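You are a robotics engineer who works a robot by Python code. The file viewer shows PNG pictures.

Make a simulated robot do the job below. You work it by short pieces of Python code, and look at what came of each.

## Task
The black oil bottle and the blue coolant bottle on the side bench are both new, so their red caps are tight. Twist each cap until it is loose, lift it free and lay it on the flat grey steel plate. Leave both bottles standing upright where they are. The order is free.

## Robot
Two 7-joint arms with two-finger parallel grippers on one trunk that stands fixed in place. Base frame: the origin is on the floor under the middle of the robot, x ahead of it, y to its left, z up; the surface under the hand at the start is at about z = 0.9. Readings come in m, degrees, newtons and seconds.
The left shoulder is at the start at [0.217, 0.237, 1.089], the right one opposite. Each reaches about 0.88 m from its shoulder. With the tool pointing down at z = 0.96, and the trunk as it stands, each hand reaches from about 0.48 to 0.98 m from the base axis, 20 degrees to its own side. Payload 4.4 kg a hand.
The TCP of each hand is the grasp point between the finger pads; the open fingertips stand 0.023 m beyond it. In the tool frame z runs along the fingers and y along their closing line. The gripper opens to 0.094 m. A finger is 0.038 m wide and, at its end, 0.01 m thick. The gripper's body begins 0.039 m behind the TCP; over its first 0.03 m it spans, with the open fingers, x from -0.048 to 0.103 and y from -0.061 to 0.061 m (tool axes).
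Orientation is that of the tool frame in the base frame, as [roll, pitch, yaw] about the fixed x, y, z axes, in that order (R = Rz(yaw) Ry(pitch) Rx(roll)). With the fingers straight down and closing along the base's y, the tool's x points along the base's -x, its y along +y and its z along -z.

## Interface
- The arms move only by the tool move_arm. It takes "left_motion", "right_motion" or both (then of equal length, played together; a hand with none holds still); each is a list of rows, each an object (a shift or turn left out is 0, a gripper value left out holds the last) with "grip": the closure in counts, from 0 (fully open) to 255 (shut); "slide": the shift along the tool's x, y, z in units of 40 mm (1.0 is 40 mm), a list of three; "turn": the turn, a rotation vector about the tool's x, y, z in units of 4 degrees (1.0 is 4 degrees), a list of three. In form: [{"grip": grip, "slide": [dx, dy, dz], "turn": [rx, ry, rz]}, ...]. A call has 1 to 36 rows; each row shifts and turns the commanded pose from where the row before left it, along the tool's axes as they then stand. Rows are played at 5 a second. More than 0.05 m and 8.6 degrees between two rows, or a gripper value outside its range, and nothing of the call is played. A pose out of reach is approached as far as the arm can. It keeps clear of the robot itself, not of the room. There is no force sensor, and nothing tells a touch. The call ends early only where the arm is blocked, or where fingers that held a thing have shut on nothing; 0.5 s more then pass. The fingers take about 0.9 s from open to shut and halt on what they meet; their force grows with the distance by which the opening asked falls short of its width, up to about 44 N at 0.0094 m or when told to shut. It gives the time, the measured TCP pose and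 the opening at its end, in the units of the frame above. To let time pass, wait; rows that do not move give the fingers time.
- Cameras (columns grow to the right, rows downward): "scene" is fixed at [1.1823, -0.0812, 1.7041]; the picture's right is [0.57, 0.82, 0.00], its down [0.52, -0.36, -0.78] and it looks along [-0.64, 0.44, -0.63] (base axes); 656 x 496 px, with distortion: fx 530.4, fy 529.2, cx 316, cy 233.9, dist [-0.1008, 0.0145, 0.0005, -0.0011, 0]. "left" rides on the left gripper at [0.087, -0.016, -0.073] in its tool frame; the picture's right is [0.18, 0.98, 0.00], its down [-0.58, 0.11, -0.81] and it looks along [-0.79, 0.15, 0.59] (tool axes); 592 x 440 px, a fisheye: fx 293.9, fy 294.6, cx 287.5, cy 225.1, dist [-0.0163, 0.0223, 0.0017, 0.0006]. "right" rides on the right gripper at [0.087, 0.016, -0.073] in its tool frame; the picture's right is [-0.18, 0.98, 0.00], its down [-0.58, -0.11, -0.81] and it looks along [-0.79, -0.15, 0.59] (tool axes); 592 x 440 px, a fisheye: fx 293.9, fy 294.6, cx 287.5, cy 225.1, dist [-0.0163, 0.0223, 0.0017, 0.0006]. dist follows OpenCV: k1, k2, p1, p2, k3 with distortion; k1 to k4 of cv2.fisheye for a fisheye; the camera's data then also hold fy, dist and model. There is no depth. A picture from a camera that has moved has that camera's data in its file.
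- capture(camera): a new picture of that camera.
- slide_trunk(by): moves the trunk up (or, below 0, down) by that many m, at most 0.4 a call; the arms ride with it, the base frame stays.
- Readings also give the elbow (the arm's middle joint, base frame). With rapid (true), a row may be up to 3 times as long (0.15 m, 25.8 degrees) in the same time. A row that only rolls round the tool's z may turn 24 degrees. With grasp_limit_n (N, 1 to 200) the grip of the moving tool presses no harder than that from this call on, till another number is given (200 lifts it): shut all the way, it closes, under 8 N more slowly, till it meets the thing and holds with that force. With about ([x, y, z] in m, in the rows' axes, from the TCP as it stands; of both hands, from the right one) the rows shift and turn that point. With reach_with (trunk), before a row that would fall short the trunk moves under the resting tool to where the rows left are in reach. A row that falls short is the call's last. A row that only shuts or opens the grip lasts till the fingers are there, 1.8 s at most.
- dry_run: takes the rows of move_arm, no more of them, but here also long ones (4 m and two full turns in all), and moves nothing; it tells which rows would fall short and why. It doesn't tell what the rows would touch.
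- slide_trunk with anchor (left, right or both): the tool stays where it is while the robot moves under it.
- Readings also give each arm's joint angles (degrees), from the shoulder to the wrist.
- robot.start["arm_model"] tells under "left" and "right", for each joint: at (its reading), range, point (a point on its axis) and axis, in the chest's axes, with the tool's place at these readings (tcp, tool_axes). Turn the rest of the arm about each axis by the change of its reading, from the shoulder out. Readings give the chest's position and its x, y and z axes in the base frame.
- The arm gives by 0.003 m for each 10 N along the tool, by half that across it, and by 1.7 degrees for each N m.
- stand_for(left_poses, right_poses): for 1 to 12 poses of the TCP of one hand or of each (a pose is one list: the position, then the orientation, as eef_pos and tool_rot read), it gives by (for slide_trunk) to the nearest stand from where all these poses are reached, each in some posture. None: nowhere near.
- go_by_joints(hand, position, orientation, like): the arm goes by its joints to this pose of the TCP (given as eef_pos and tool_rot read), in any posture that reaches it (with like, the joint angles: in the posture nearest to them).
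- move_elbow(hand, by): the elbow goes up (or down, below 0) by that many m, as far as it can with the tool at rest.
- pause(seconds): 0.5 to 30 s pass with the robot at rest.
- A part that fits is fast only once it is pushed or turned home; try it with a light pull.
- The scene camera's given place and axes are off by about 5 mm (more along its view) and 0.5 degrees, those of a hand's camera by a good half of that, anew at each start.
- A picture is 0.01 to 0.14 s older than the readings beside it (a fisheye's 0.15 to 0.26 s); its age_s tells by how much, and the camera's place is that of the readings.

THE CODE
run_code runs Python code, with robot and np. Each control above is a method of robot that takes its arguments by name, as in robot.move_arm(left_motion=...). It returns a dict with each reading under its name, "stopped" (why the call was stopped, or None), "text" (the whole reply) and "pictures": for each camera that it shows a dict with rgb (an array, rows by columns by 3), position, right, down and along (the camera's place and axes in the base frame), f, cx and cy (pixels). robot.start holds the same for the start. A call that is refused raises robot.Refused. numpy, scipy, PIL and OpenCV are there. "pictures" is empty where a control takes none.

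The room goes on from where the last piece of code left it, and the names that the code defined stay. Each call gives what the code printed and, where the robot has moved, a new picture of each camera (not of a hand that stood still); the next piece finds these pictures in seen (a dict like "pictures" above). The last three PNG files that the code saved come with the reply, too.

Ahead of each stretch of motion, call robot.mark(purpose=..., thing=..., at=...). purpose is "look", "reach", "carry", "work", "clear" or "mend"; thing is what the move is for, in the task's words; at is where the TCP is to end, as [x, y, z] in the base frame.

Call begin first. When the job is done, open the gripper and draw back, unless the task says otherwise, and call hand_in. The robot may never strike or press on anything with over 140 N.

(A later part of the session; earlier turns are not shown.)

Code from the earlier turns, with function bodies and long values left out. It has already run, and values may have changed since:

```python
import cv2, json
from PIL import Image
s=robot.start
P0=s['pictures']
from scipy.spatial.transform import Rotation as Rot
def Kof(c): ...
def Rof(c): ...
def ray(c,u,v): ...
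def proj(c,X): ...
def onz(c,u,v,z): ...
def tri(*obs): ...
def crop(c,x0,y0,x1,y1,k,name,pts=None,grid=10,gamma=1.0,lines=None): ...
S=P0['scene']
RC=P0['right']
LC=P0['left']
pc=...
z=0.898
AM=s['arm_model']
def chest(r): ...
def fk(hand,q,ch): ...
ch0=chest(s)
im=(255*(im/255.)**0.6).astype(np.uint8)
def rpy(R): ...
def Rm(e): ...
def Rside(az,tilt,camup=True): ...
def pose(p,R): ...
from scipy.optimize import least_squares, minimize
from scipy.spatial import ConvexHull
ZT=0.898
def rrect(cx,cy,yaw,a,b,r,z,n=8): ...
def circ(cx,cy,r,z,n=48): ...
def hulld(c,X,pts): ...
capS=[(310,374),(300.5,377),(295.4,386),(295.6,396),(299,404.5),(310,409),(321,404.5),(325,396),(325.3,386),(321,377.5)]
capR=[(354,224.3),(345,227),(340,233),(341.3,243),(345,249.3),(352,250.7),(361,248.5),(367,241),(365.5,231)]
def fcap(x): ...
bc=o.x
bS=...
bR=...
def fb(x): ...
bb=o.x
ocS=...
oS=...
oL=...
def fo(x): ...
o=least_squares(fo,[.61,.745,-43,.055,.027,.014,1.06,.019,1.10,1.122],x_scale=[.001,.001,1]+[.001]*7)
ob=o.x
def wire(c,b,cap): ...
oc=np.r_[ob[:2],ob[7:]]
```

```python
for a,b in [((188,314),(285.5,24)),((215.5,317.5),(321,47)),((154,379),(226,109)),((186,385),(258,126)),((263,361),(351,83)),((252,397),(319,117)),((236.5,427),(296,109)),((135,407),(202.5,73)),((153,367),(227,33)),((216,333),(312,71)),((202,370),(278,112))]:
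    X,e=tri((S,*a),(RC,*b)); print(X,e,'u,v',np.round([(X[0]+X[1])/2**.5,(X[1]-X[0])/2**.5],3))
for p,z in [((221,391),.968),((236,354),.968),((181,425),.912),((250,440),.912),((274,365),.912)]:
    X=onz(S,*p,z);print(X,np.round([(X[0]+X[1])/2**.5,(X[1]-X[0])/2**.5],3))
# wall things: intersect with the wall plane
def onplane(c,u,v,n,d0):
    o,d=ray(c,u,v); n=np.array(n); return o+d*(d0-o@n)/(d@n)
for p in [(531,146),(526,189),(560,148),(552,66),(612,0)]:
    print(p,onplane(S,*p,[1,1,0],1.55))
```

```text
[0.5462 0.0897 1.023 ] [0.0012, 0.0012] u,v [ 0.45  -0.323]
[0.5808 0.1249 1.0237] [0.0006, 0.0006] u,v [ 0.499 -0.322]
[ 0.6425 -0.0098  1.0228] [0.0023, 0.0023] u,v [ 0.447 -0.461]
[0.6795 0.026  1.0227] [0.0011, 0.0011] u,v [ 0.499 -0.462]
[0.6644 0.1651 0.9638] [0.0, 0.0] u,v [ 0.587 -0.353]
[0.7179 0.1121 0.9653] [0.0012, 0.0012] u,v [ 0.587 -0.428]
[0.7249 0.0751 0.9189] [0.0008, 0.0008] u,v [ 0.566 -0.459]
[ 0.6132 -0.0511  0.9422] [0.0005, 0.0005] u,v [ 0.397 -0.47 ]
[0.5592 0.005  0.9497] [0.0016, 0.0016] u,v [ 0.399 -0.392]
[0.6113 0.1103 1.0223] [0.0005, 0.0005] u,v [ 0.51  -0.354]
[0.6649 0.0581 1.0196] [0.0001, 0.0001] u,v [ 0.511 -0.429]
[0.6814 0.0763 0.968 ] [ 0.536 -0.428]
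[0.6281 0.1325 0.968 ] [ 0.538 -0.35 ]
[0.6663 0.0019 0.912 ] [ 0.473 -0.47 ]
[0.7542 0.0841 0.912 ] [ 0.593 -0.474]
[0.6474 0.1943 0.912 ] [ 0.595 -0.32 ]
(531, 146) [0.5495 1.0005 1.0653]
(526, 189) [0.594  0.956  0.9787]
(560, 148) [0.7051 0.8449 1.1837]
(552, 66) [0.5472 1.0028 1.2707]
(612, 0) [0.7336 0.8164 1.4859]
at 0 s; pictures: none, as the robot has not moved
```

```python
def tcp(r,h): return np.array(r[h+'_eef_pos']),Rm(r[h+'_tool_rot'])
def fingerlines(c,r,h):
    p,R=tcp(r,h); w=r[h+'_gripper_width']/2; L=[]
    for sy in (-1,1):
        X=np.array([[.019,sy*w,-.039],[.019,sy*w,.023],[-.019,sy*w,.023],[-.019,sy*w,-.039]])
        X=np.vstack([np.linspace(a,b,8) for a,b in zip(X[:-1],X[1:])])
        L.append(proj(c,p+X@R.T))
    return L
crop(RC,90,100,510,350,3,'a.png',lines=fingerlines(RC,s,'right'),grid=20,gamma=.7)
crop(LC,70,100,490,350,3,'b.png',lines=fingerlines(LC,s,'left'),grid=20,gamma=.7)
for h,c in (('left',LC),('right',RC)):
    p,R=tcp(s,h);print(h,R.T@(c['position']-p),'\n',R.T@Rof(c))
print(s['left_eef_pos'],s['left_tool_rot'],s['left_joint angles'])
```

```text
left [ 0.0878 -0.0162 -0.0753] 
 [[ 0.1826 -0.5816 -0.7927]
 [ 0.9832  0.1078  0.1474]
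 [-0.0003 -0.8063  0.5915]]
right [ 0.0876  0.015  -0.0726] 
 [[-0.1831 -0.5826 -0.7919]
 [ 0.9831 -0.1088 -0.1473]
 [-0.0004 -0.8054  0.5927]]
[0.3694, 0.5257, 1.2555] [-180.0, 0.0, -180.0] [103.6, 146.6, -44.4, 110.4, 129.5, -114.4, 6.4]
at 0 s; pictures: a.png, b.png
```

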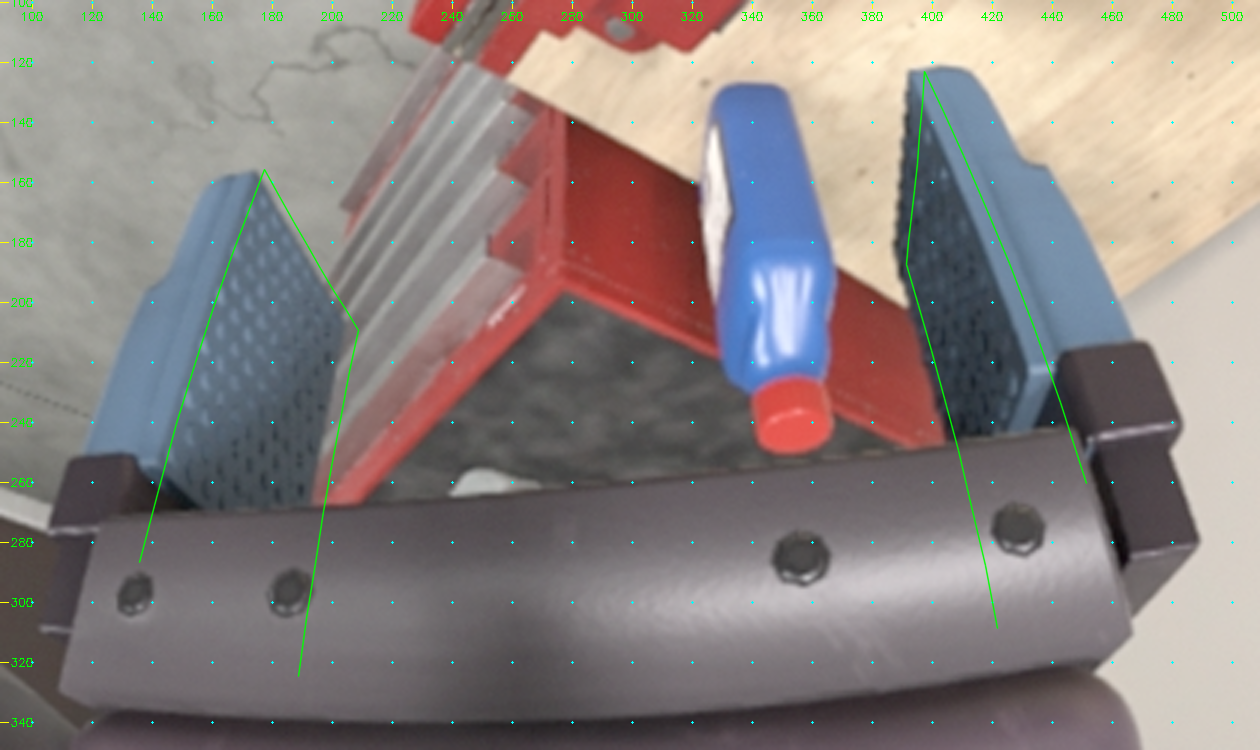

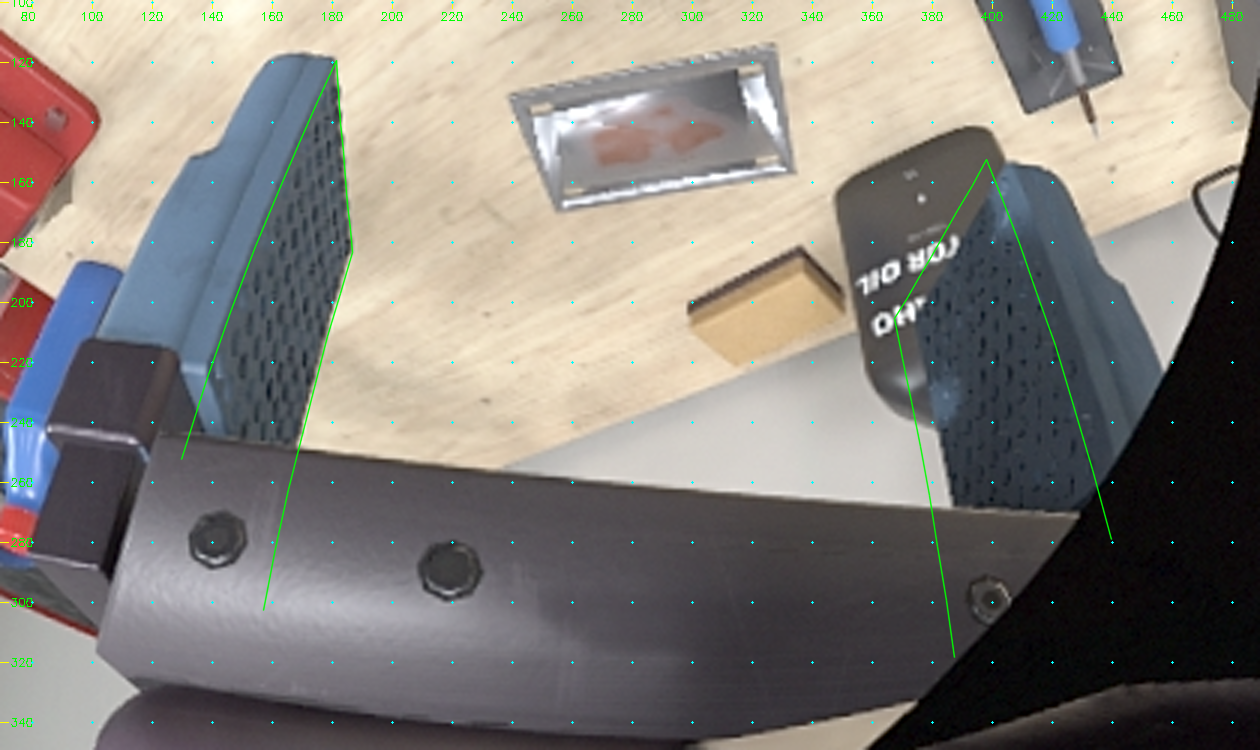

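```python
tips={'right':[(175,157),(204.5,207.5),(392.5,123),(387.3,184)],'left':[(181.5,118.5),(187,182),(405,153.5),(375,206)]}
CAL={}
for h,c in (('left',LC),('right',RC)):
    p,R=tcp(s,h)
    X=np.array([[.019,-.047,.023],[-.019,-.047,.023],[.019,.047,.023],[-.019,.047,.023]])
    def f(x):
        cc=dict(c);cc['position']=c['position']+R@x[:3]
        Y=X.copy();Y[:,0]*=x[3]
        return np.r_[(proj(cc,p+Y@R.T)-tips[h]).ravel(),x[:3]/.003]
    o=least_squares(f,[0,0,0,1],x_scale=[.001]*3+[.05]);print(h,o.x,o.fun[:8],R.T@(c['position']-p)+o.x[:3]);CAL[h]=o.x[:3]
def fixcam(c,r,h):
    cc=dict(c);cc['position']=c['position']+tcp(r,h)[1]@CAL[h];return cc
LIM={h:np.array(AM[h]['range']) for h in AM}
def ik(h,p,R,q0,ch,ez=None,w=1e-4):
    lo,hi=LIM[h].T; q0=np.clip(np.array(q0,float),lo+.01,hi-.01)
    def f(q):
        pp,RR,pts,_=fk(h,q,ch)
        e=[pp-p,Rot.from_matrix(RR@R.T).as_rotvec()*.3,(q-q0)*w*.1]
        if ez is not None: e.append([(pts[3,2]-ez)*.1])
        return np.concatenate(e)
    o=least_squares(f,q0,bounds=(lo,hi));return o.x,np.linalg.norm(o.fun[:6])
def Rdown(yaw):  # yaw = azimuth of the tool x (camera side)
    a=np.radians(yaw);x=np.array([np.cos(a),np.sin(a),0]);z=np.array([0,0,-1.]);return np.stack([x,np.cross(z,x),z],1)
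def spheres(h,q,ch):
    p,R,pts,ax=fk(h,q,ch);W=pts[5];d=pts[4]-W;d/=np.linalg.norm(d)
    Sp=[(pts[1]+(pts[3]-pts[1])*t,.07) for t in (.4,.6,.8)]+[(pts[3],.06),(W+d*.28,.055),(W+d*.22,.06),(W+d*.16,.07),(W+d*.11,.07),(W,.05),(W+R[:,2]*.05,.045)]
    for x,y,z,r in [(0,.03,-.08,.045),(0,-.03,-.08,.045),(0,.05,-.05,.018),(0,-.05,-.05,.018),(.06,0,-.08,.022),(.09,.016 if h=='right' else -.016,-.078,.027),(0,.052,0,.02),(0,-.052,0,.02)]: Sp.append((p+R@[x,y,z],r))
    return np.array([a for a,b in Sp]),np.array([b for a,b in Sp])
VISE=[((.43,-.465,.85),(.513,-.32,1.025)),((.51,-.43,.85),(.53,-.35,1.0)),((.51,-.43,.85),(.594,-.35,.967)),((.47,-.476,.85),(.6,-.31,.922)),((.385,-.48,.85),(.43,-.3,.975))]
def uv(X): X=np.atleast_2d(X);return np.stack([(X[:,0]+X[:,1])/2**.5,(X[:,1]-X[:,0])/2**.5,X[:,2]],1)
def clr_vise(sp):
    C,r=sp;U=uv(C);return min((np.linalg.norm(U-np.clip(U,a,b),axis=1)-r).min() for a,b in VISE)
def clr_arms(a,b):
    D=np.linalg.norm(a[0][:,None]-b[0][None],axis=2)-a[1][:,None]-b[1][None];return round(D.min(),3),tuple(int(i) for i in np.unravel_index(D.argmin(),D.shape))
BC=np.array([.846,.141]);az=-10;dirb=np.array([np.cos(np.radians(az)),np.sin(np.radians(az))])
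qL0=s['left_joint angles'];qR0=s['right_joint angles']
Ls=[]
for ez in (1.15,1.22,1.28,1.31):
    q,e=ik('left',np.r_[BC,1.122],Rdown(180),[130,60,-40,60,70,-90,60],ch0,ez);print('L',ez,q.round(0),round(e,4),fk('left',q,ch0)[2][3]);Ls.append(q)
for tilt in (20,28,35):
  for ez in (1.1,1.16,1.22,1.27):
    q,e=ik('right',np.r_[BC-dirb*.042,1.025],Rside(az,tilt,False),qR0,ch0,ez);sp=spheres('right',q,ch0)
    ca=[min(clr_arms(spheres('left',np.r_[l[:6],a],ch0),sp) for a in range(-170,171,20)) for l in Ls]
    print('R',tilt,ez,q.round(0),round(e,4),fk('right',q,ch0)[2][3],'vise',round(clr_vise(sp),3),ca)
```

```text
left [-0.0037 -0.0012  0.0035  0.95  ] [ 0.3361  0.4025 -0.1345  0.2771  0.4005 -0.1685 -0.7761 -0.6247] [ 0.0841 -0.0174 -0.0718]
right [-0.0002  0.002  -0.0011  0.947 ] [-0.2639 -0.4824  0.0708 -0.5335 -0.0589  0.5165  0.2921  0.4527] [ 0.0874  0.017  -0.0737]
L 1.15 [ 123.   45.  -53.   57.   82. -114.   39.] 0.0 [0.5799 0.319  1.15  ]
L 1.22 [136.  49. -85.  58. 106. -99.  38.] 0.0 [0.5607 0.328  1.2197]
L 1.28 [ 149.   47. -115.   57.  128.  -88.   32.] 0.0 [0.5402 0.3053 1.2792]
L 1.31 [ 156.   43. -133.   57.  143.  -82.   26.] 0.0 [0.5279 0.2777 1.3087]
R 20 1.1 [ 123.   21.  -79.   78. -158.   93.  -85.] 0.0 [ 0.5869 -0.1651  1.1002] vise -0.008 [(np.float64(0.033), (16, 10)), (np.float64(0.033), (16, 10)), (np.float64(0.033), (16, 11)), (np.float64(0.033), (16, 10))]
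R 20 1.16 [ 133.   22.  -94.   78. -146.   87.  -75.] 0.0 [ 0.5796 -0.1546  1.1601] vise 0.006 [(np.float64(0.033), (16, 10)), (np.float64(0.033), (16, 10)), (np.float64(0.033), (16, 11)), (np.float64(0.033), (16, 10))]
R 20 1.22 [ 144.   19. -110.   78. -132.   79.  -66.] 0.0 [ 0.5575 -0.1278  1.2199] vise 0.006 [(np.float64(0.033), (16, 10)), (np.float64(0.033), (16, 10)), (np.float64(0.033), (16, 11)), (np.float64(0.033), (16, 10))]
R 20 1.27 [ 155.   13. -127.   78. -119.   67.  -57.] 0.0 [ 0.5177 -0.082   1.2696] vise 0.006 [(np.float64(0.033), (16, 10)), (np.float64(0.033), (16, 10)), (np.float64(0.033), (16, 11)), (np.float64(0.033), (16, 10))]
R 28 1.1 [ 123.   21.  -76.   77. -151.   92.  -89.] 0.0 [ 0.587  -0.1653  1.1002] vise 0.006 [(np.float64(0.023), (16, 10)), (np.float64(0.023), (16, 10)), (np.float64(0.023), (16, 10)), (np.float64(0.023), (16, 10))]
R 28 1.16 [ 133.   22.  -90.   77. -139.   86.  -80.] 0.0 [ 0.5804 -0.1586  1.1601] vise 0.006 [(np.float64(0.023), (16, 10)), (np.float64(0.023), (16, 10)), (np.float64(0.023), (16, 10)), (np.float64(0.023), (16, 10))]
R 28 1.22 [ 144.   20. -107.   77. -126.   76.  -71.] 0.0 [ 0.5599 -0.136   1.2199] vise 0.006 [(np.float64(0.023), (16, 10)), (np.float64(0.023), (16, 10)), (np.float64(0.023), (16, 10)), (np.float64(0.023), (16, 10))]
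R 28 1.27 [ 154.   15. -124.   76. -112.   65.  -64.] 0.0 [ 0.5244 -0.0963  1.2696] vise 0.006 [(np.float64(0.023), (16, 10)), (np.float64(0.023), (16, 10)), (np.float64(0.023), (16, 10)), (np.float64(0.023), (16, 10))]
R 35 1.1 [ 123.   21.  -73.   75. -145.   92.  -92.] 0.0 [ 0.5868 -0.1641  1.1002] vise 0.012 [(np.float64(0.014), (6, 8)), (np.float64(0.014), (16, 10)), (np.float64(0.014), (16, 10)), (np.float64(0.014), (16, 10))]
R 35 1.16 [ 133.   22.  -88.   75. -132.   85.  -84.] 0.0 [ 0.5808 -0.1603  1.1601] vise 0.012 [(np.float64(0.014), (6, 8)), (np.float64(0.014), (16, 10)), (np.float64(0.014), (16, 10)), (np.float64(0.014), (16, 10))]
R 35 1.22 [ 143.   21. -104.   75. -119.   75.  -76.] 0.0 [ 0.5612 -0.1407  1.2199] vise 0.012 [(np.float64(0.014), (6, 8)), (np.float64(0.014), (16, 10)), (np.float64(0.014), (16, 10)), (np.float64(0.014), (16, 10))]
R 35 1.27 [ 154.   16. -121.   75. -105.   63.  -71.] 0.0 [ 0.5279 -0.1045  1.2697] vise 0.012 [(np.float64(0.014), (6, 8)), (np.float64(0.014), (16, 10)), (np.float64(0.014), (16, 10)), (np.float64(0.014), (16, 10))]
at 0 s; pictures: none, as the robot has not moved
```

```python
from scipy.spatial.transform import Slerp
def ease(n):
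    t=np.arange(1,n+1)/n; a=min(0.25,max(2.5/n,0.12)) if n>4 else 0.4; v=1/(1-a)
    return np.where(t<a,v*t*t/(2*a),np.where(t>1-a,1-v*(1-t)**2/(2*a),v*(t-a/2)))
def bez(P,ts):
    P=np.array(P,float);from math import comb
    n=len(P)-1;tt=np.linspace(0,1,400)
    C=sum(comb(n,i)*((1-tt)**(n-i)*tt**i)[:,None]*P[i] for i in range(n+1))
    L=np.r_[0,np.cumsum(np.linalg.norm(np.diff(C,axis=0),axis=1))]+np.arange(400)*1e-12;L/=L[-1]
    return np.stack([np.interp(ts,L,C[:,k]) for k in range(3)],1)
def slerp(R0,R1,ts): return list(Slerp([0,1],Rot.from_matrix([R0,R1]))(np.clip(ts,0,1)).as_matrix())
def gcount(w): return int(round(np.clip(255*(1-w/0.094),0,255)))
def rows(start,Ps,Rs,G=None):
    p,R=start;out=[]
    for i,(p1,R1) in enumerate(zip(Ps,Rs)):
        r={'slide':[float(v) for v in np.round(R.T@(p1-p)/.04,6)],'turn':[float(v) for v in np.round(Rot.from_matrix(R.T@R1).as_rotvec(degrees=True)/4,6)]}
        if G is not None and G[i] is not None: r['grip']=int(G[i])
        out.append(r);p,R=p1,R1
    return out
def rowmax(rw): return round(max(np.linalg.norm(r.get('slide',0)) for r in rw)*.04,4),round(max(np.linalg.norm(r.get('turn',0)) for r in rw)*4,2)
def track(h,Ps,Rs,q,ch,ez=None):
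    Q=[]
    for i,(p,R) in enumerate(zip(Ps,Rs)):
        q,e=ik(h,p,R,q,ch,None if ez is None else ez[i],w=3e-4);Q.append((q,e))
    return Q
def show(r):
    print('t',r['time'],'stopped',r['stopped'])
    for h in ('left','right'):
        p,R=tcp(r,h);print(h,p,r[h+'_tool_rot'],'w',r[h+'_gripper_width'],'q',r[h+'_joint angles'],'elbow',r[h+'_elbow'])
    print('chest',r['chest position'])
cmd={h:tcp(s,h) for h in ('left','right')}
RH=Rside(az,28,False);pH=np.r_[BC-dirb*.040,1.033];pPre=pH+np.r_[-dirb*.05,.045]
n=30
tR=np.r_[ease(20),np.ones(n-20)];tL=ease(n)
PR=bez([cmd['right'][0],pPre+np.r_[-dirb*.07,.08],pPre],tR);RR=slerp(cmd['right'][1],RH,tR)
PL=bez([cmd['left'][0],[.62,.48,1.25],[.82,.24,1.24],np.r_[BC,1.19]],tL);RL=[Rdown(180-190*t) for t in tL]
QR=track('right',PR,RR,qR0,ch0);QL=track('left',PL,RL,qL0,ch0)
for i in range(0,n,2):
    a,b=spheres('left',QL[i+1][0],ch0),spheres('right',QR[i+1][0],ch0)
    print(i+1,QL[i+1][0].round(0),round(QL[i+1][1],4),a[0][3].round(2),QR[i+1][0].round(0),b[0][3].round(2),clr_arms(a,b),round(clr_vise(b),3))
rl=rows(cmd['left'],PL,RL);rr=rows(cmd['right'],PR,RR);print(rowmax(rl),rowmax(rr))
d=robot.dry_run(left_motion=rl,right_motion=rr);print({k:v for k,v in d.items() if k!='pictures'})
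```

```text
1 [ 103.  144.  -44.  110.  129. -114.    4.] 0.0 [0.08 0.54 1.26] [148.  33. -58.  84. -66. 114. -87.] [ 0.54 -0.21  1.29] (np.float64(0.314), (11, 10)) 0.233
3 [ 102.  137.  -41.  108.  127. -115.   -2.] 0.0 [0.12 0.56 1.25] [147.  33. -61.  85. -74. 112. -89.] [ 0.55 -0.21  1.28] (np.float64(0.286), (11, 10)) 0.212
5 [  96.  129.  -34.  105.  125. -115.  -11.] 0.0 [0.17 0.57 1.25] [147.  32. -65.  85. -82. 108. -90.] [ 0.55 -0.2   1.28] (np.float64(0.254), (11, 10)) 0.189
7 [  82.  122.  -19.  101.  124. -115.  -21.] 0.0 [0.22 0.58 1.25] [146.  31. -68.  86. -89. 105. -90.] [ 0.55 -0.2   1.27] (np.float64(0.224), (11, 10)) 0.167
9 [  51.  125.    5.   96.  126. -109.  -37.] 0.0 [0.25 0.55 1.28] [146.  30. -72.  86. -97. 102. -89.] [ 0.55 -0.19  1.26] (np.float64(0.196), (11, 8)) 0.144
11 [  33.  132.   15.   90.  131. -102.  -54.] 0.0 [0.27 0.52 1.32] [ 145.   28.  -76.   87. -105.   98.  -87.] [ 0.56 -0.18  1.26] (np.float64(0.166), (11, 8)) 0.123
13 [ 21. 138.  23.  85. 134. -97. -69.] 0.0 [0.31 0.49 1.34] [ 144.   27.  -81.   86. -112.   96.  -85.] [ 0.56 -0.17  1.25] (np.float64(0.145), (11, 8)) 0.089
15 [ 11. 144.  29.  79. 137. -95. -84.] 0.0 [0.34 0.45 1.35] [ 143.   26.  -85.   85. -120.   93.  -82.] [ 0.56 -0.17  1.23] (np.float64(0.124), (16, 10)) 0.061
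17 [ -1. 147.  40.  72. 136. -96. -97.] 0.0 [0.38 0.43 1.34] [ 141.   24.  -89.   84. -128.   91.  -78.] [ 0.57 -0.16  1.22] (np.float64(0.108), (16, 10)) 0.053
19 [ -26.  147.   80.   64.  116. -107. -103.] 0.0002 [0.44 0.43 1.28] [ 141.   24.  -91.   84. -131.   90.  -77.] [ 0.57 -0.16  1.21] (np.float64(0.098), (16, 10)) 0.046
21 [ -32.  147.   90.   67.  112. -105. -113.] 0.0337 [0.45 0.43 1.26] [ 141.   24.  -91.   84. -131.   90.  -77.] [ 0.57 -0.16  1.21] (np.float64(0.074), (16, 10)) 0.046
23 [ -33.  147.   90.   71.  112. -100. -124.] 0.0681 [0.45 0.43 1.26] [ 141.   24.  -91.   84. -131.   90.  -77.] [ 0.57 -0.16  1.21] (np.float64(0.053), (16, 10)) 0.046
25 [ -35.  147.   90.   74.  112.  -94. -136.] 0.1013 [0.46 0.44 1.25] [ 141.   24.  -91.   84. -131.   90.  -77.] [ 0.57 -0.16  1.21] (np.float64(0.036), (16, 10)) 0.046
27 [ -36.  147.   90.   77.  112.  -90. -145.] 0.1265 [0.46 0.44 1.25] [ 141.   24.  -91.   84. -131.   90.  -77.] [ 0.57 -0.16  1.21] (np.float64(0.023), (16, 10)) 0.046
29 [ -36.  147.   90.   78.  112.  -89. -148.] 0.1339 [0.46 0.44 1.25] [ 141.   24.  -91.   84. -131.   90.  -77.] [ 0.57 -0.16  1.21] (np.float64(0.019), (16, 10)) 0.046
(np.float64(0.0243), np.float64(7.2)) (np.float64(0.0174), np.float64(3.58))
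{'stopped': None, 'text': 'left hand would fall short: row 21, 22, 23, 24, 25, 26, 27, 28, 29 (row 21: joint 2 at its end (1 is at the shoulder); short by 0.025 m and 7.0 degrees; another posture of the arm reaches the last pose; with reach_with the robot looks for a place from which the rows are in reach)', 'left hand would fall short': 'row 21, 22, 23, 24, 25, 26, 27, 28, 29 (row 21: joint 2 at its end (1 is at the shoulder); short by 0.025 m and 7.0 degrees; another posture of the arm reaches the last pose; with reach_with the robot looks for a place from which the rows are in reach)'}
at 0 s; pictures: scene
```

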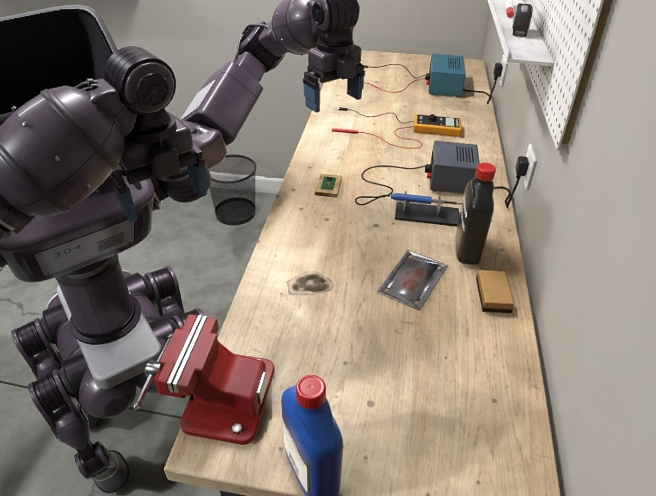

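```python
def trial(cp,yaw1=-10,n=30):
    tL=ease(n);PL=bez([cmd['left'][0]]+cp,tL);RL=[Rdown(180+(yaw1-180)*t) for t in tL]
    QL=track('left',PL,RL,qL0,ch0);Q=np.array([q for q,e in QL])
    print(cp[:-1],'end',Q[-1].round(0),round(max(e for q,e in QL),4),fk('left',Q[-1],ch0)[2][3].round(3),'maxstep',np.abs(np.diff(Q,axis=0)).max(0).round(0))
    print('   ',robot.dry_run(left_motion=rows(cmd['left'],PL,RL))['text'][:150])
    return PL,RL,QL
E=list(np.r_[BC,1.185])
trial([E]);trial([[.45,.5,1.17],[.75,.3,1.2],E]);trial([[.42,.56,1.15],[.75,.35,1.2],E]);trial([[.5,.4,1.17],[.8,.3,1.2],E])
qg,e=ik('left',np.r_[BC,1.185],Rdown(-12),[149,47,-115,57,128,-88,-160],ch0,1.3);print(qg,e)
for t in np.linspace(0,1,9):
    q=np.array(qL0)*(1-t)+qg*t;p,R,pts,_=fk('left',q,ch0);print(p.round(3),R[:,2].round(2),pts[3].round(2),clr_arms(spheres('left',q,ch0),spheres('right',QR[-1][0],ch0)))
```

```text
[] end [ -36.  147.   90.   78.  112.  -88. -148.] 0.133 [0.458 0.437 1.245] maxstep [22.  5. 19.  4.  9.  6.  9.]
    left hand would fall short: row 22, 23, 24, 25, 26, 27, 28, 29 (row 22: joint 2 at its end (1 is at the shoulder); short by 0.02 m and 6.0 degrees; an
[[0.45, 0.5, 1.17], [0.75, 0.3, 1.2]] end [ 134.   45.  -65.   49.   92. -113. -154.] 0.0 [0.569 0.302 1.213] maxstep [5. 5. 5. 5. 2. 1. 9.]
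    every row is in reach
[[0.42, 0.56, 1.15], [0.75, 0.35, 1.2]] end [ 134.   45.  -65.   49.   92. -113. -154.] 0.0 [0.569 0.301 1.212] maxstep [4. 5. 3. 5. 2. 1. 8.]
    every row is in reach
[[0.5, 0.4, 1.17], [0.8, 0.3, 1.2]] end [ 134.   45.  -66.   49.   92. -113. -154.] 0.0 [0.569 0.302 1.213] maxstep [7. 5. 7. 5. 2. 1. 8.]
    every row is in reach
[ 153.4529   44.331  -117.0341   48.738   131.6886  -94.3193 -163.7345] 1.0238165586551435e-06
[0.37  0.526 1.256] [-0. -0. -1.] [0.06 0.54 1.26] (np.float64(0.326), (17, 8))
[0.447 0.541 1.223] [ 0.01 -0.2  -0.98] [0.13 0.58 1.23] (np.float64(0.306), (17, 8))
[0.53  0.53  1.192] [-0.03 -0.34 -0.94] [0.22 0.59 1.21] (np.float64(0.276), (17, 8))
[0.612 0.494 1.165] [-0.09 -0.41 -0.91] [0.3  0.59 1.2 ] (np.float64(0.237), (17, 8))
[0.686 0.438 1.147] [-0.14 -0.42 -0.9 ] [0.38 0.56 1.2 ] (np.float64(0.171), (16, 10))
[0.747 0.369 1.138] [-0.18 -0.38 -0.91] [0.44 0.51 1.22] (np.float64(0.109), (16, 16))
[0.793 0.294 1.14 ] [-0.18 -0.28 -0.94] [0.5  0.44 1.24] (np.float64(0.059), (16, 16))
[0.826 0.217 1.155] [-0.12 -0.15 -0.98] [0.52 0.37 1.27] (np.float64(0.065), (17, 16))
[0.846 0.141 1.185] [ 0.  0. -1.] [0.53 0.28 1.3 ] (np.float64(0.081), (5, 8))
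at 0 s; pictures: scene
```

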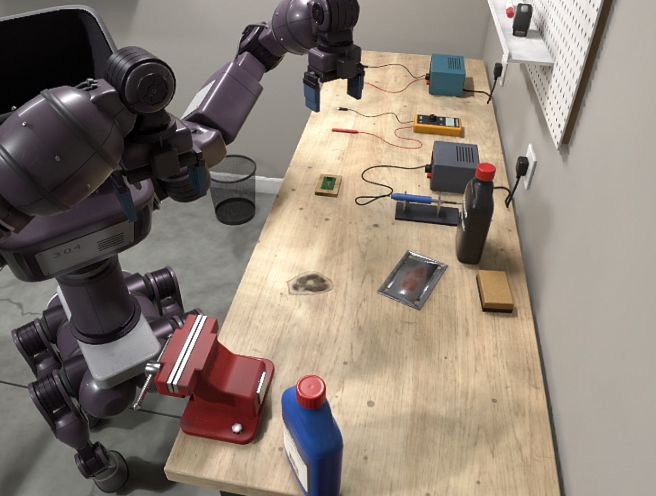

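```python
n=30
tR=np.r_[ease(19),np.ones(n-19)];tL=ease(n)
PR=bez([cmd['right'][0],pPre+np.r_[-dirb*.07,.08],pPre],tR);RR=slerp(cmd['right'][1],RH,tR)
PL=bez([cmd['left'][0],[.44,.53,1.16],[.75,.36,1.2],np.r_[BC,1.18]],tL);RL=[Rdown(180-192*t) for t in tL]
QR=track('right',PR,RR,qR0,ch0);QL=track('left',PL,RL,qL0,ch0)
ca=min(clr_arms(spheres('left',a[0],ch0),spheres('right',b[0],ch0)) for a,b in zip(QL,QR));cv=min(clr_vise(spheres('right',b[0],ch0)) for b in QR)
GL=[None]*20+[gcount(.07)]*10
rl=rows(cmd['left'],PL,RL,GL);rr=rows(cmd['right'],PR,RR)
d=robot.dry_run(left_motion=rl,right_motion=rr)['text'];print(ca,cv,d,rowmax(rl),QL[-1])
if ca[0]>.03 and cv>.03 and 'every row' in d:
    robot.mark(purpose='reach',thing='blue coolant bottle and its red cap',at=[float(v) for v in PL[-1]])
    r=robot.move_arm(left_motion=rl,right_motion=rr);show(r);print(r['text']);print(r['pictures'].keys())
    cmd={'left':(PL[-1],RL[-1]),'right':(PR[-1],RR[-1])}
```

```text
(np.float64(0.032), (3, 8)) 0.04575694206387776 every row is in reach (np.float64(0.0245), np.float64(7.27)) (array([ 133.3959,   44.9452,  -64.9801,   49.5981,   91.6464, -112.4924, -155.8016]), np.float64(8.230357199733275e-07))
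t 6.5 stopped None
left [0.8448 0.1383 1.1823] [-179.9, 0.0, -12.1] w 0.0699 q [138.0, 46.2, -76.6, 49.6, 100.6, -108.1, -156.4] elbow [0.5639, 0.3046, 1.2303]
right [0.7574 0.1568 1.0781] [-180.0, 61.9, 170.2] w 0.0937 q [143.7, 23.3, -95.3, 83.8, -127.6, 87.6, -74.5] elbow [0.5593, -0.1522, 1.2284]
chest [0.1684, 0.0004, 1.0886]
time: 6.5
left_eef_pos: [0.8448, 0.1383, 1.1823]
left_tool_rot: [-179.9, 0.0, -12.1]
left_gripper_width: 0.0699
left_joint angles: [138.0, 46.2, -76.6, 49.6, 100.6, -108.1, -156.4]
left_elbow: [0.5639, 0.3046, 1.2303]
right_eef_pos: [0.7574, 0.1568, 1.0781]
right_tool_rot: [-180.0, 61.9, 170.2]
right_gripper_width: 0.0937
right_joint angles: [143.7, 23.3, -95.3, 83.8, -127.6, 87.6, -74.5]
right_elbow: [0.5593, -0.1522, 1.2284]
left joints allow a turn about the tool's z of: [10.0, -330.0]
right joints allow a turn about the tool's z of: [270.0, -110.0]
trunk travel left (down, up): [-0.098, 0.291]
chest position: [0.1684, 0.0004, 1.0886]
chest axes: [[0.8471, 0.0, -0.5314], [0.0, 1.0, 0.0], [0.5314, 0.0, 0.8471]]
dict_keys([])
at 6 s; pictures: scene, right, left
```

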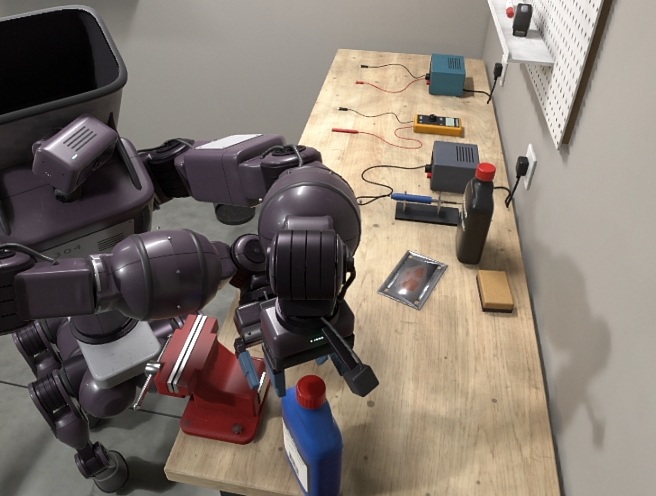

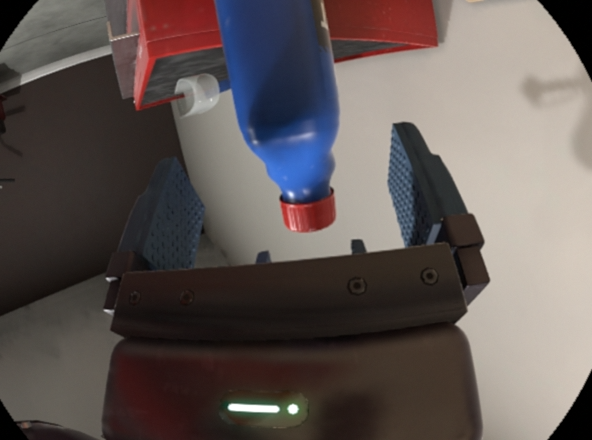

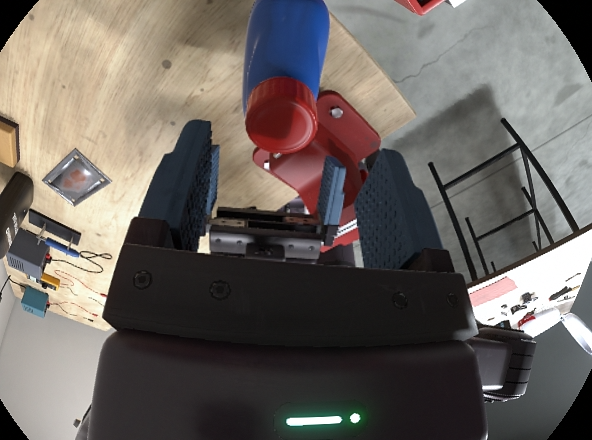

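```python
P1=seen;r1=r
for h in ('left','right'):
    for c,rr_ in ((P0[h],s),(P1[h],r)):
        p,R=tcp(rr_,h);print(h,R.T@(c['position']-p),'fk',fk(h,rr_[h+'_joint angles'],chest(rr_))[0],'read',p,'fromcam',c['position']-R@[.087,-.016 if h=='left' else .016,-.073])
L1=fixcam(P1['left'],r,'left');R1=fixcam(P1['right'],r,'right')
crop(L1,215,0,355,175,6,'a.png',lines=wire(L1,bb,bc),gamma=.6)
crop(R1,200,0,380,270,4,'b.png',lines=wire(R1,bb,bc),gamma=.7)
crop(P1['scene'],200,260,400,496,4,'c.png',gamma=.6)
```

```text
left [ 0.0878 -0.0162 -0.0753] fk [0.37   0.5257 1.2557] read [0.3694 0.5257 1.2555] fromcam [0.3686 0.5255 1.2578]
left [ 0.0878 -0.0164 -0.0722] fk [0.8457 0.1395 1.1814] read [0.8448 0.1383 1.1823] fromcam [0.8457 0.1385 1.1815]
right [ 0.0876  0.015  -0.0726] fk [0.549  0.0938 1.2869] read [0.5494 0.0937 1.2865] fromcam [0.5488 0.0927 1.2861]
right [ 0.0879  0.017  -0.0728] fk [0.7571 0.158  1.0773] read [0.7574 0.1568 1.0781] fromcam [0.7573 0.1578 1.0773]
at 6 s; pictures: a.png, b.png, c.png
```

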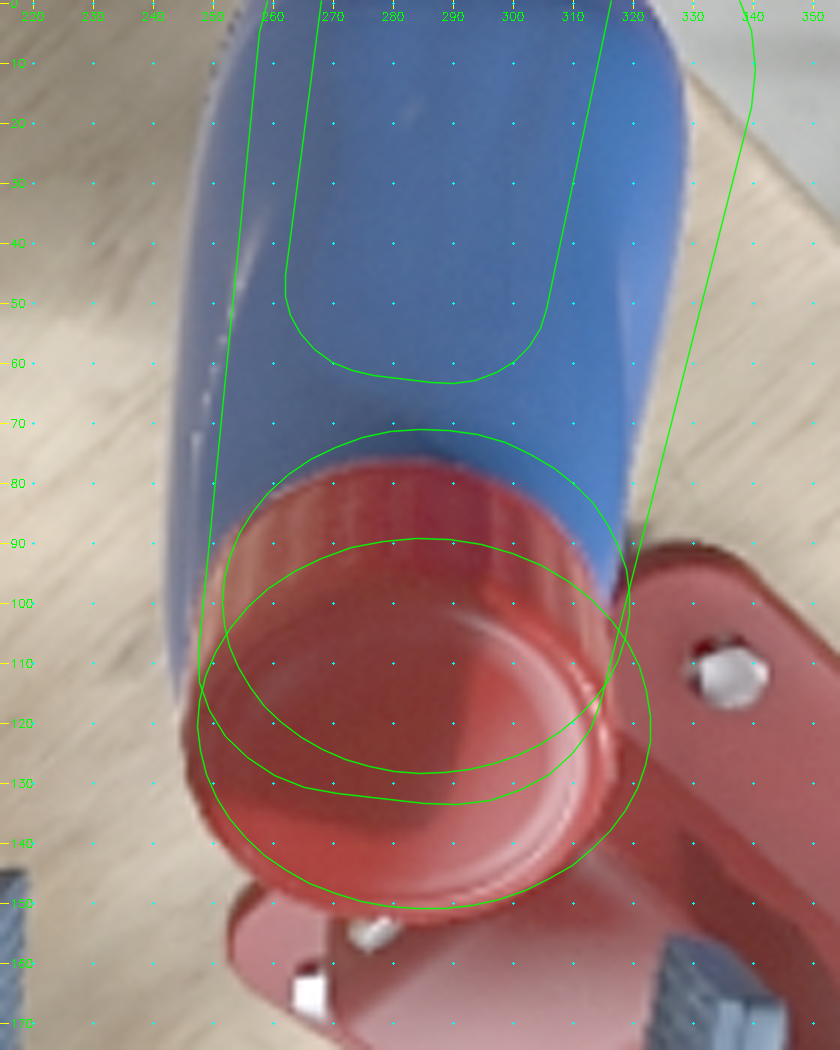

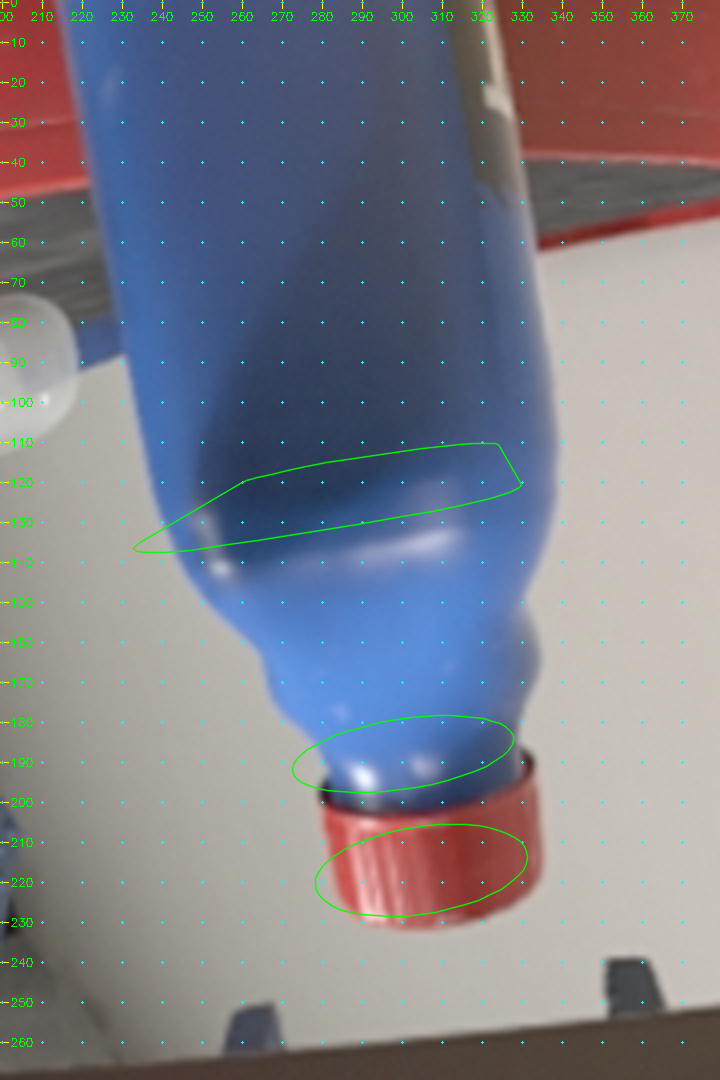

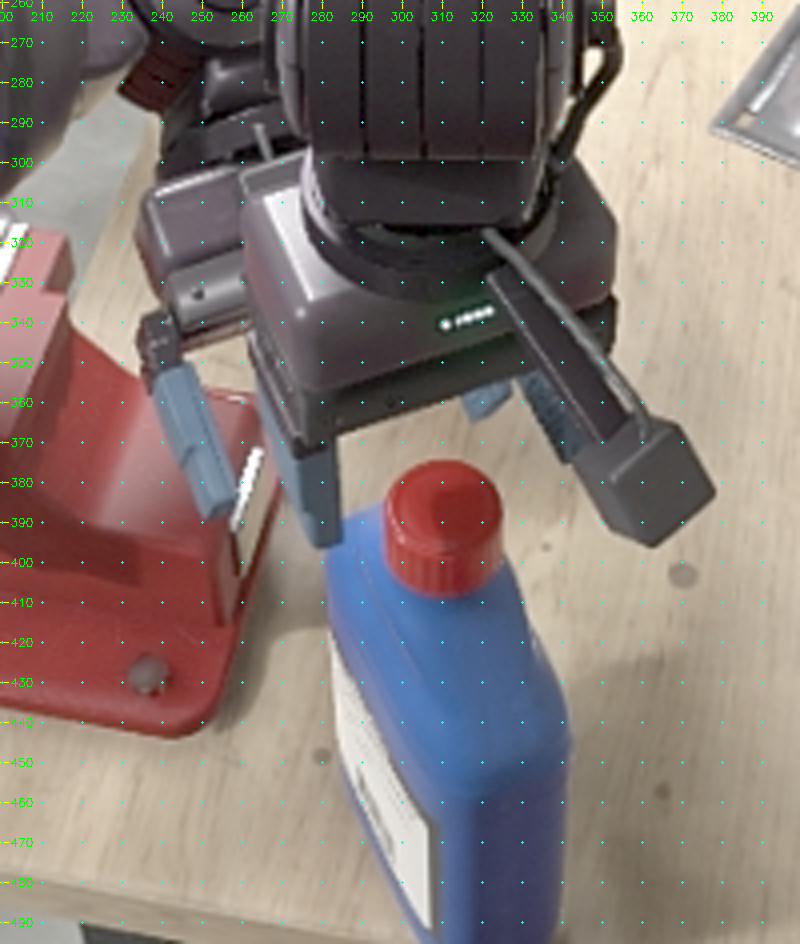

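```python
CT={};CR={}
for h in ('left','right'):
    p,R=tcp(s,h);CT[h]=R.T@(P0[h]['position']-p)+CAL[h];CR[h]=R.T@Rof(P0[h])
def best(r,h,c=None):
    p,R=tcp(r,h);pf,Rf,_,_=fk(h,r[h+'_joint angles'],chest(r))
    ps=[p,pf];Rs=[R,Rf]
    if c is not None: ps.append(c['position']-R@[.0875,-.016 if h=='left' else .016,-.073]);Rs.append(Rof(c)@CR[h].T)
    return np.mean(ps,0),Rot.from_matrix(Rs).mean().as_matrix()
def handcam(c,r,h):
    p,R=best(r,h,c);cc=dict(c);cc['position']=p+R@CT[h];M=R@CR[h];cc['right'],cc['down'],cc['along']=M.T;return cc
L1=handcam(P1['left'],r,'left');R1=handcam(P1['right'],r,'right');RC2=handcam(RC,s,'right');LC2=handcam(LC,s,'left')
print(best(r,'left',P1['left'])[0],cmd['left'][0],best(r,'right',P1['right'])[0],cmd['right'][0])
cL=[(282,75.7),(268,78),(257,84),(249.5,93),(246.5,105),(244.5,123),(247.5,136),(257,146.5),(270,152),(283,153.3),(298,150.5),(310,142),(317,127),(316.5,108),(312,92),(300,80)]
cR=[(279,198),(280.5,210),(283,223),(290,230),(303,231.8),(318,230),(330,224.5),(335.3,216),(334.5,203),(333,190)]
def fcap(x):
    X=np.vstack([circ(x[0],x[1],x[2],x[3]),circ(x[0],x[1],x[2],x[4]-.001),circ(x[0],x[1],x[2]-.001,x[4])]);return np.r_[hulld(L1,X,cL),hulld(R1,X,cR)]
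o=least_squares(fcap,bc,x_scale=.001);print('blue cap',o.x,o.fun.round(1)); bc=o.x
bL=[(242,100),(242.5,80),(244,55),(246,32),(249,17),(328.8,18),(329,32),(326.5,48),(322.5,66),(319,85)]
bR1=[(214.7,3),(219,28),(223.5,52),(228,76),(233,102),(238.5,124),(324.3,3),(328,27),(331.5,48),(335,72),(338,98)]
def fb(x):
    X=np.vstack([rrect(*x[:6],z) for z in np.linspace(ZT,x[6],6)]);
    def hd(c,X,pts):  # hull in a pinhole view, so straight edges stay straight
        M=Rof(c);m=np.mean([ray(c,*p)[1] for p in pts],0);m/=np.linalg.norm(m);e1=np.cross(m,M[:,1]);e1/=np.linalg.norm(e1);e2=np.cross(m,e1)
        f=lambda D:np.stack([D@e1/(D@m),D@e2/(D@m)],1)*c['f']
        E=ConvexHull(f(X-c['position'])).equations;return (f(np.array([ray(c,*p)[1] for p in pts]))@E[:,:2].T+E[:,2]).max(1)
    Sx=dict(S);Sx['position']=S['position']+x[7:10]
    C=np.vstack([circ(*bc[:4]),circ(*bc[:3],bc[4])])
    return np.r_[hd(L1,X,bL),hd(R1,X,bR1),hulld(Sx,X,bS),hulld(Sx,C,capS),x[7:10]/.005]
o=least_squares(fb,np.r_[bb,0,0,0],x_scale=[.001,.001,1]+[.001]*7);print('blue body',o.x,o.fun.round(1)); bb=o.x[:7];dS=o.x[7:]
```

```text
[0.8453 0.1388 1.1817] [0.846 0.141 1.18 ] [0.7573 0.1575 1.0777] [0.7574 0.1566 1.078 ]
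blue cap [0.8421 0.1445 0.0195 1.1009 1.1235] [-0.3 -0.4  0.1  0.8  0.6 -0.7  0.1  0.6  0.5  0.5  1.   0.6  0.   1.1  0.4  0.3 -1.5 -0.8 -0.8 -0.6 -0.8 -0.5 -0.6 -0.8 -0.2 -0.2]
blue body [ 0.8435  0.1448 -9.4774  0.067   0.028   0.0353  1.0496 -0.0028  0.0029  0.0008] [-0.4  0.3  0.4  0.1 -0.6 -0.4 -0.5  0.2  0.4  1.2 -0.   0.1 -0.1 -0.1 -0.1 -1.2  0.9  0.3  0.2 -0.1 -1.   0.8  1.3  1.4  0.2 -0.4  0.  -0.8  0.3  0.4  0.6
 -1.4 -0.4 -0.2 -0.3 -0.6 -0.5 -0.4 -0.1 -0.2  0.2  0.4  0.3 -0.6  0.6  0.2]
at 6 s; pictures: none, as the robot has not moved
```

```python
BC=np.array([.8424,.1445]);az=-9.5;dirb=np.array([np.cos(np.radians(az)),np.sin(np.radians(az))])
cmd['left']=(np.array([.8454,.1391,1.1815]),cmd['left'][1]);cmd['right']=(np.array([.7573,.1572,1.0778]),cmd['right'][1])
RH=Rside(az,28,False);pH=np.r_[BC+[0,.0004]-dirb*.039,1.030]
n=8;t=ease(n)
PR=bez([cmd['right'][0],pH],t);RR=slerp(cmd['right'][1],RH,t)
YL=-22
PL=bez([cmd['left'][0],np.r_[BC,1.16],np.r_[BC,1.1265]],t);RL=slerp(cmd['left'][1],Rdown(YL),t)
rl=rows(cmd['left'],PL,RL,[gcount(.06)]*n);rr=rows(cmd['right'],PR,RR,[None]*6+[gcount(.08)]*2)
d=robot.dry_run(left_motion=rl,right_motion=rr)['text'];print(d)
if 'every row' in d:
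    robot.mark(purpose='reach',thing='blue coolant bottle and its red cap',at=[float(v) for v in PL[-1]])
    r=robot.move_arm(left_motion=rl+[{}],right_motion=rr+[{'grip':255}]);show(r)
    cmd={'left':(PL[-1],RL[-1]),'right':(PR[-1],RR[-1])};print(cmd['left'][0],cmd['right'][0],rpy(RH))
```

```text
every row is in reach
t 9.7 stopped None
left [0.8426 0.1463 1.1256] [-180.0, 0.1, -22.0] w 0.06 q [133.3, 50.0, -77.3, 58.5, 101.0, -103.0, -162.8] elbow [0.5609, 0.3357, 1.2047]
right [0.8029 0.1514 1.0311] [-179.8, 62.1, 170.7] w 0.0565 q [139.1, 21.6, -98.3, 76.8, -131.4, 81.3, -75.8] elbow [0.5698, -0.1475, 1.1917]
chest [0.1688, 0.0009, 1.0878]
[0.8424 0.1445 1.1265] [0.8039 0.1513 1.03  ] [-180.    62.   170.5]
at 10 s; pictures: scene, right, left
```

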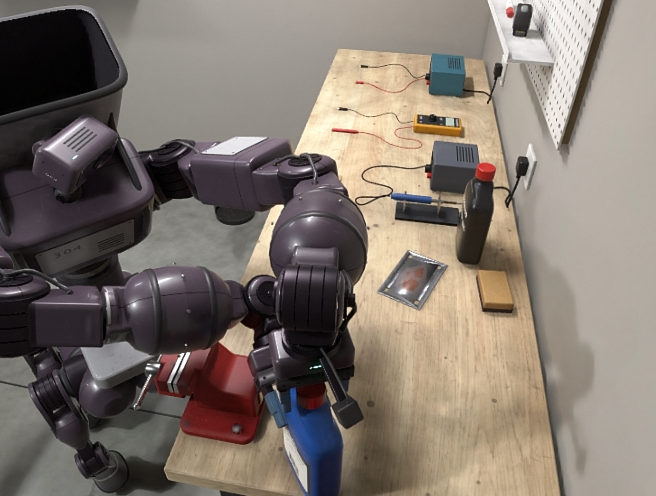

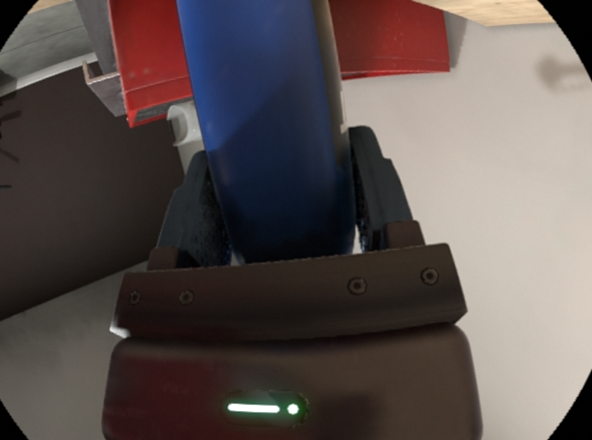

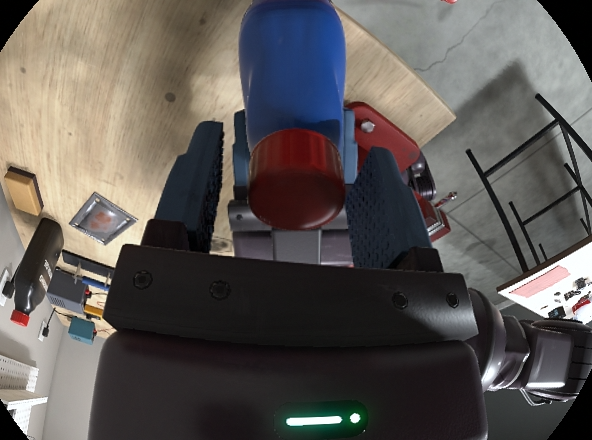

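```python
P2=seen;r2=r
L2=handcam(P2['left'],r,'left');pb,Rb=best(r,'left',P2['left']);print(pb)
def toolwire(c,p,R,w):
    L=[]
    for sy in (-1,1):
        X=np.array([[.018,sy*w/2,-.03],[.018,sy*w/2,.023],[-.018,sy*w/2,.023],[-.018,sy*w/2,-.03]])
        X=np.vstack([np.linspace(a,b,8) for a,b in zip(X[:-1],X[1:])]);L.append(proj(c,p+X@R.T))
    return L
crop(L2,190,95,400,250,6,'a.png',lines=wire(L2,bb,bc)[2:]+toolwire(L2,pb,Rb,.06),gamma=.5)
def redoutline(c,box,thr=1.6):
    x0,y0,x1,y1=box;k=4
    im=cv2.resize(cv2.GaussianBlur(c['rgb'][y0:y1,x0:x1].astype(np.float32),(0,0),.6),None,fx=k,fy=k,interpolation=cv2.INTER_LINEAR)
    m=(im[...,0]>thr*np.maximum(im[...,1],im[...,2])+2).astype(np.uint8)
    m=cv2.morphologyEx(m,cv2.MORPH_OPEN,np.ones((5,5),np.uint8))
    cs,_=cv2.findContours(m,cv2.RETR_EXTERNAL,cv2.CHAIN_APPROX_NONE);cn=max(cs,key=cv2.contourArea)
    return (cv2.convexHull(cn)[:,0]+.5)/k-.5+[x0,y0]
crop(P2['scene'],200,260,400,496,4,'c.png',gamma=.6)
crop(L2,0,200,100,345,6,'b.png',gamma=.7,lines=wire(L2,ob,oc))
```

```text
[0.8426 0.1468 1.1261]
at 10 s; pictures: a.png, c.png, b.png
```

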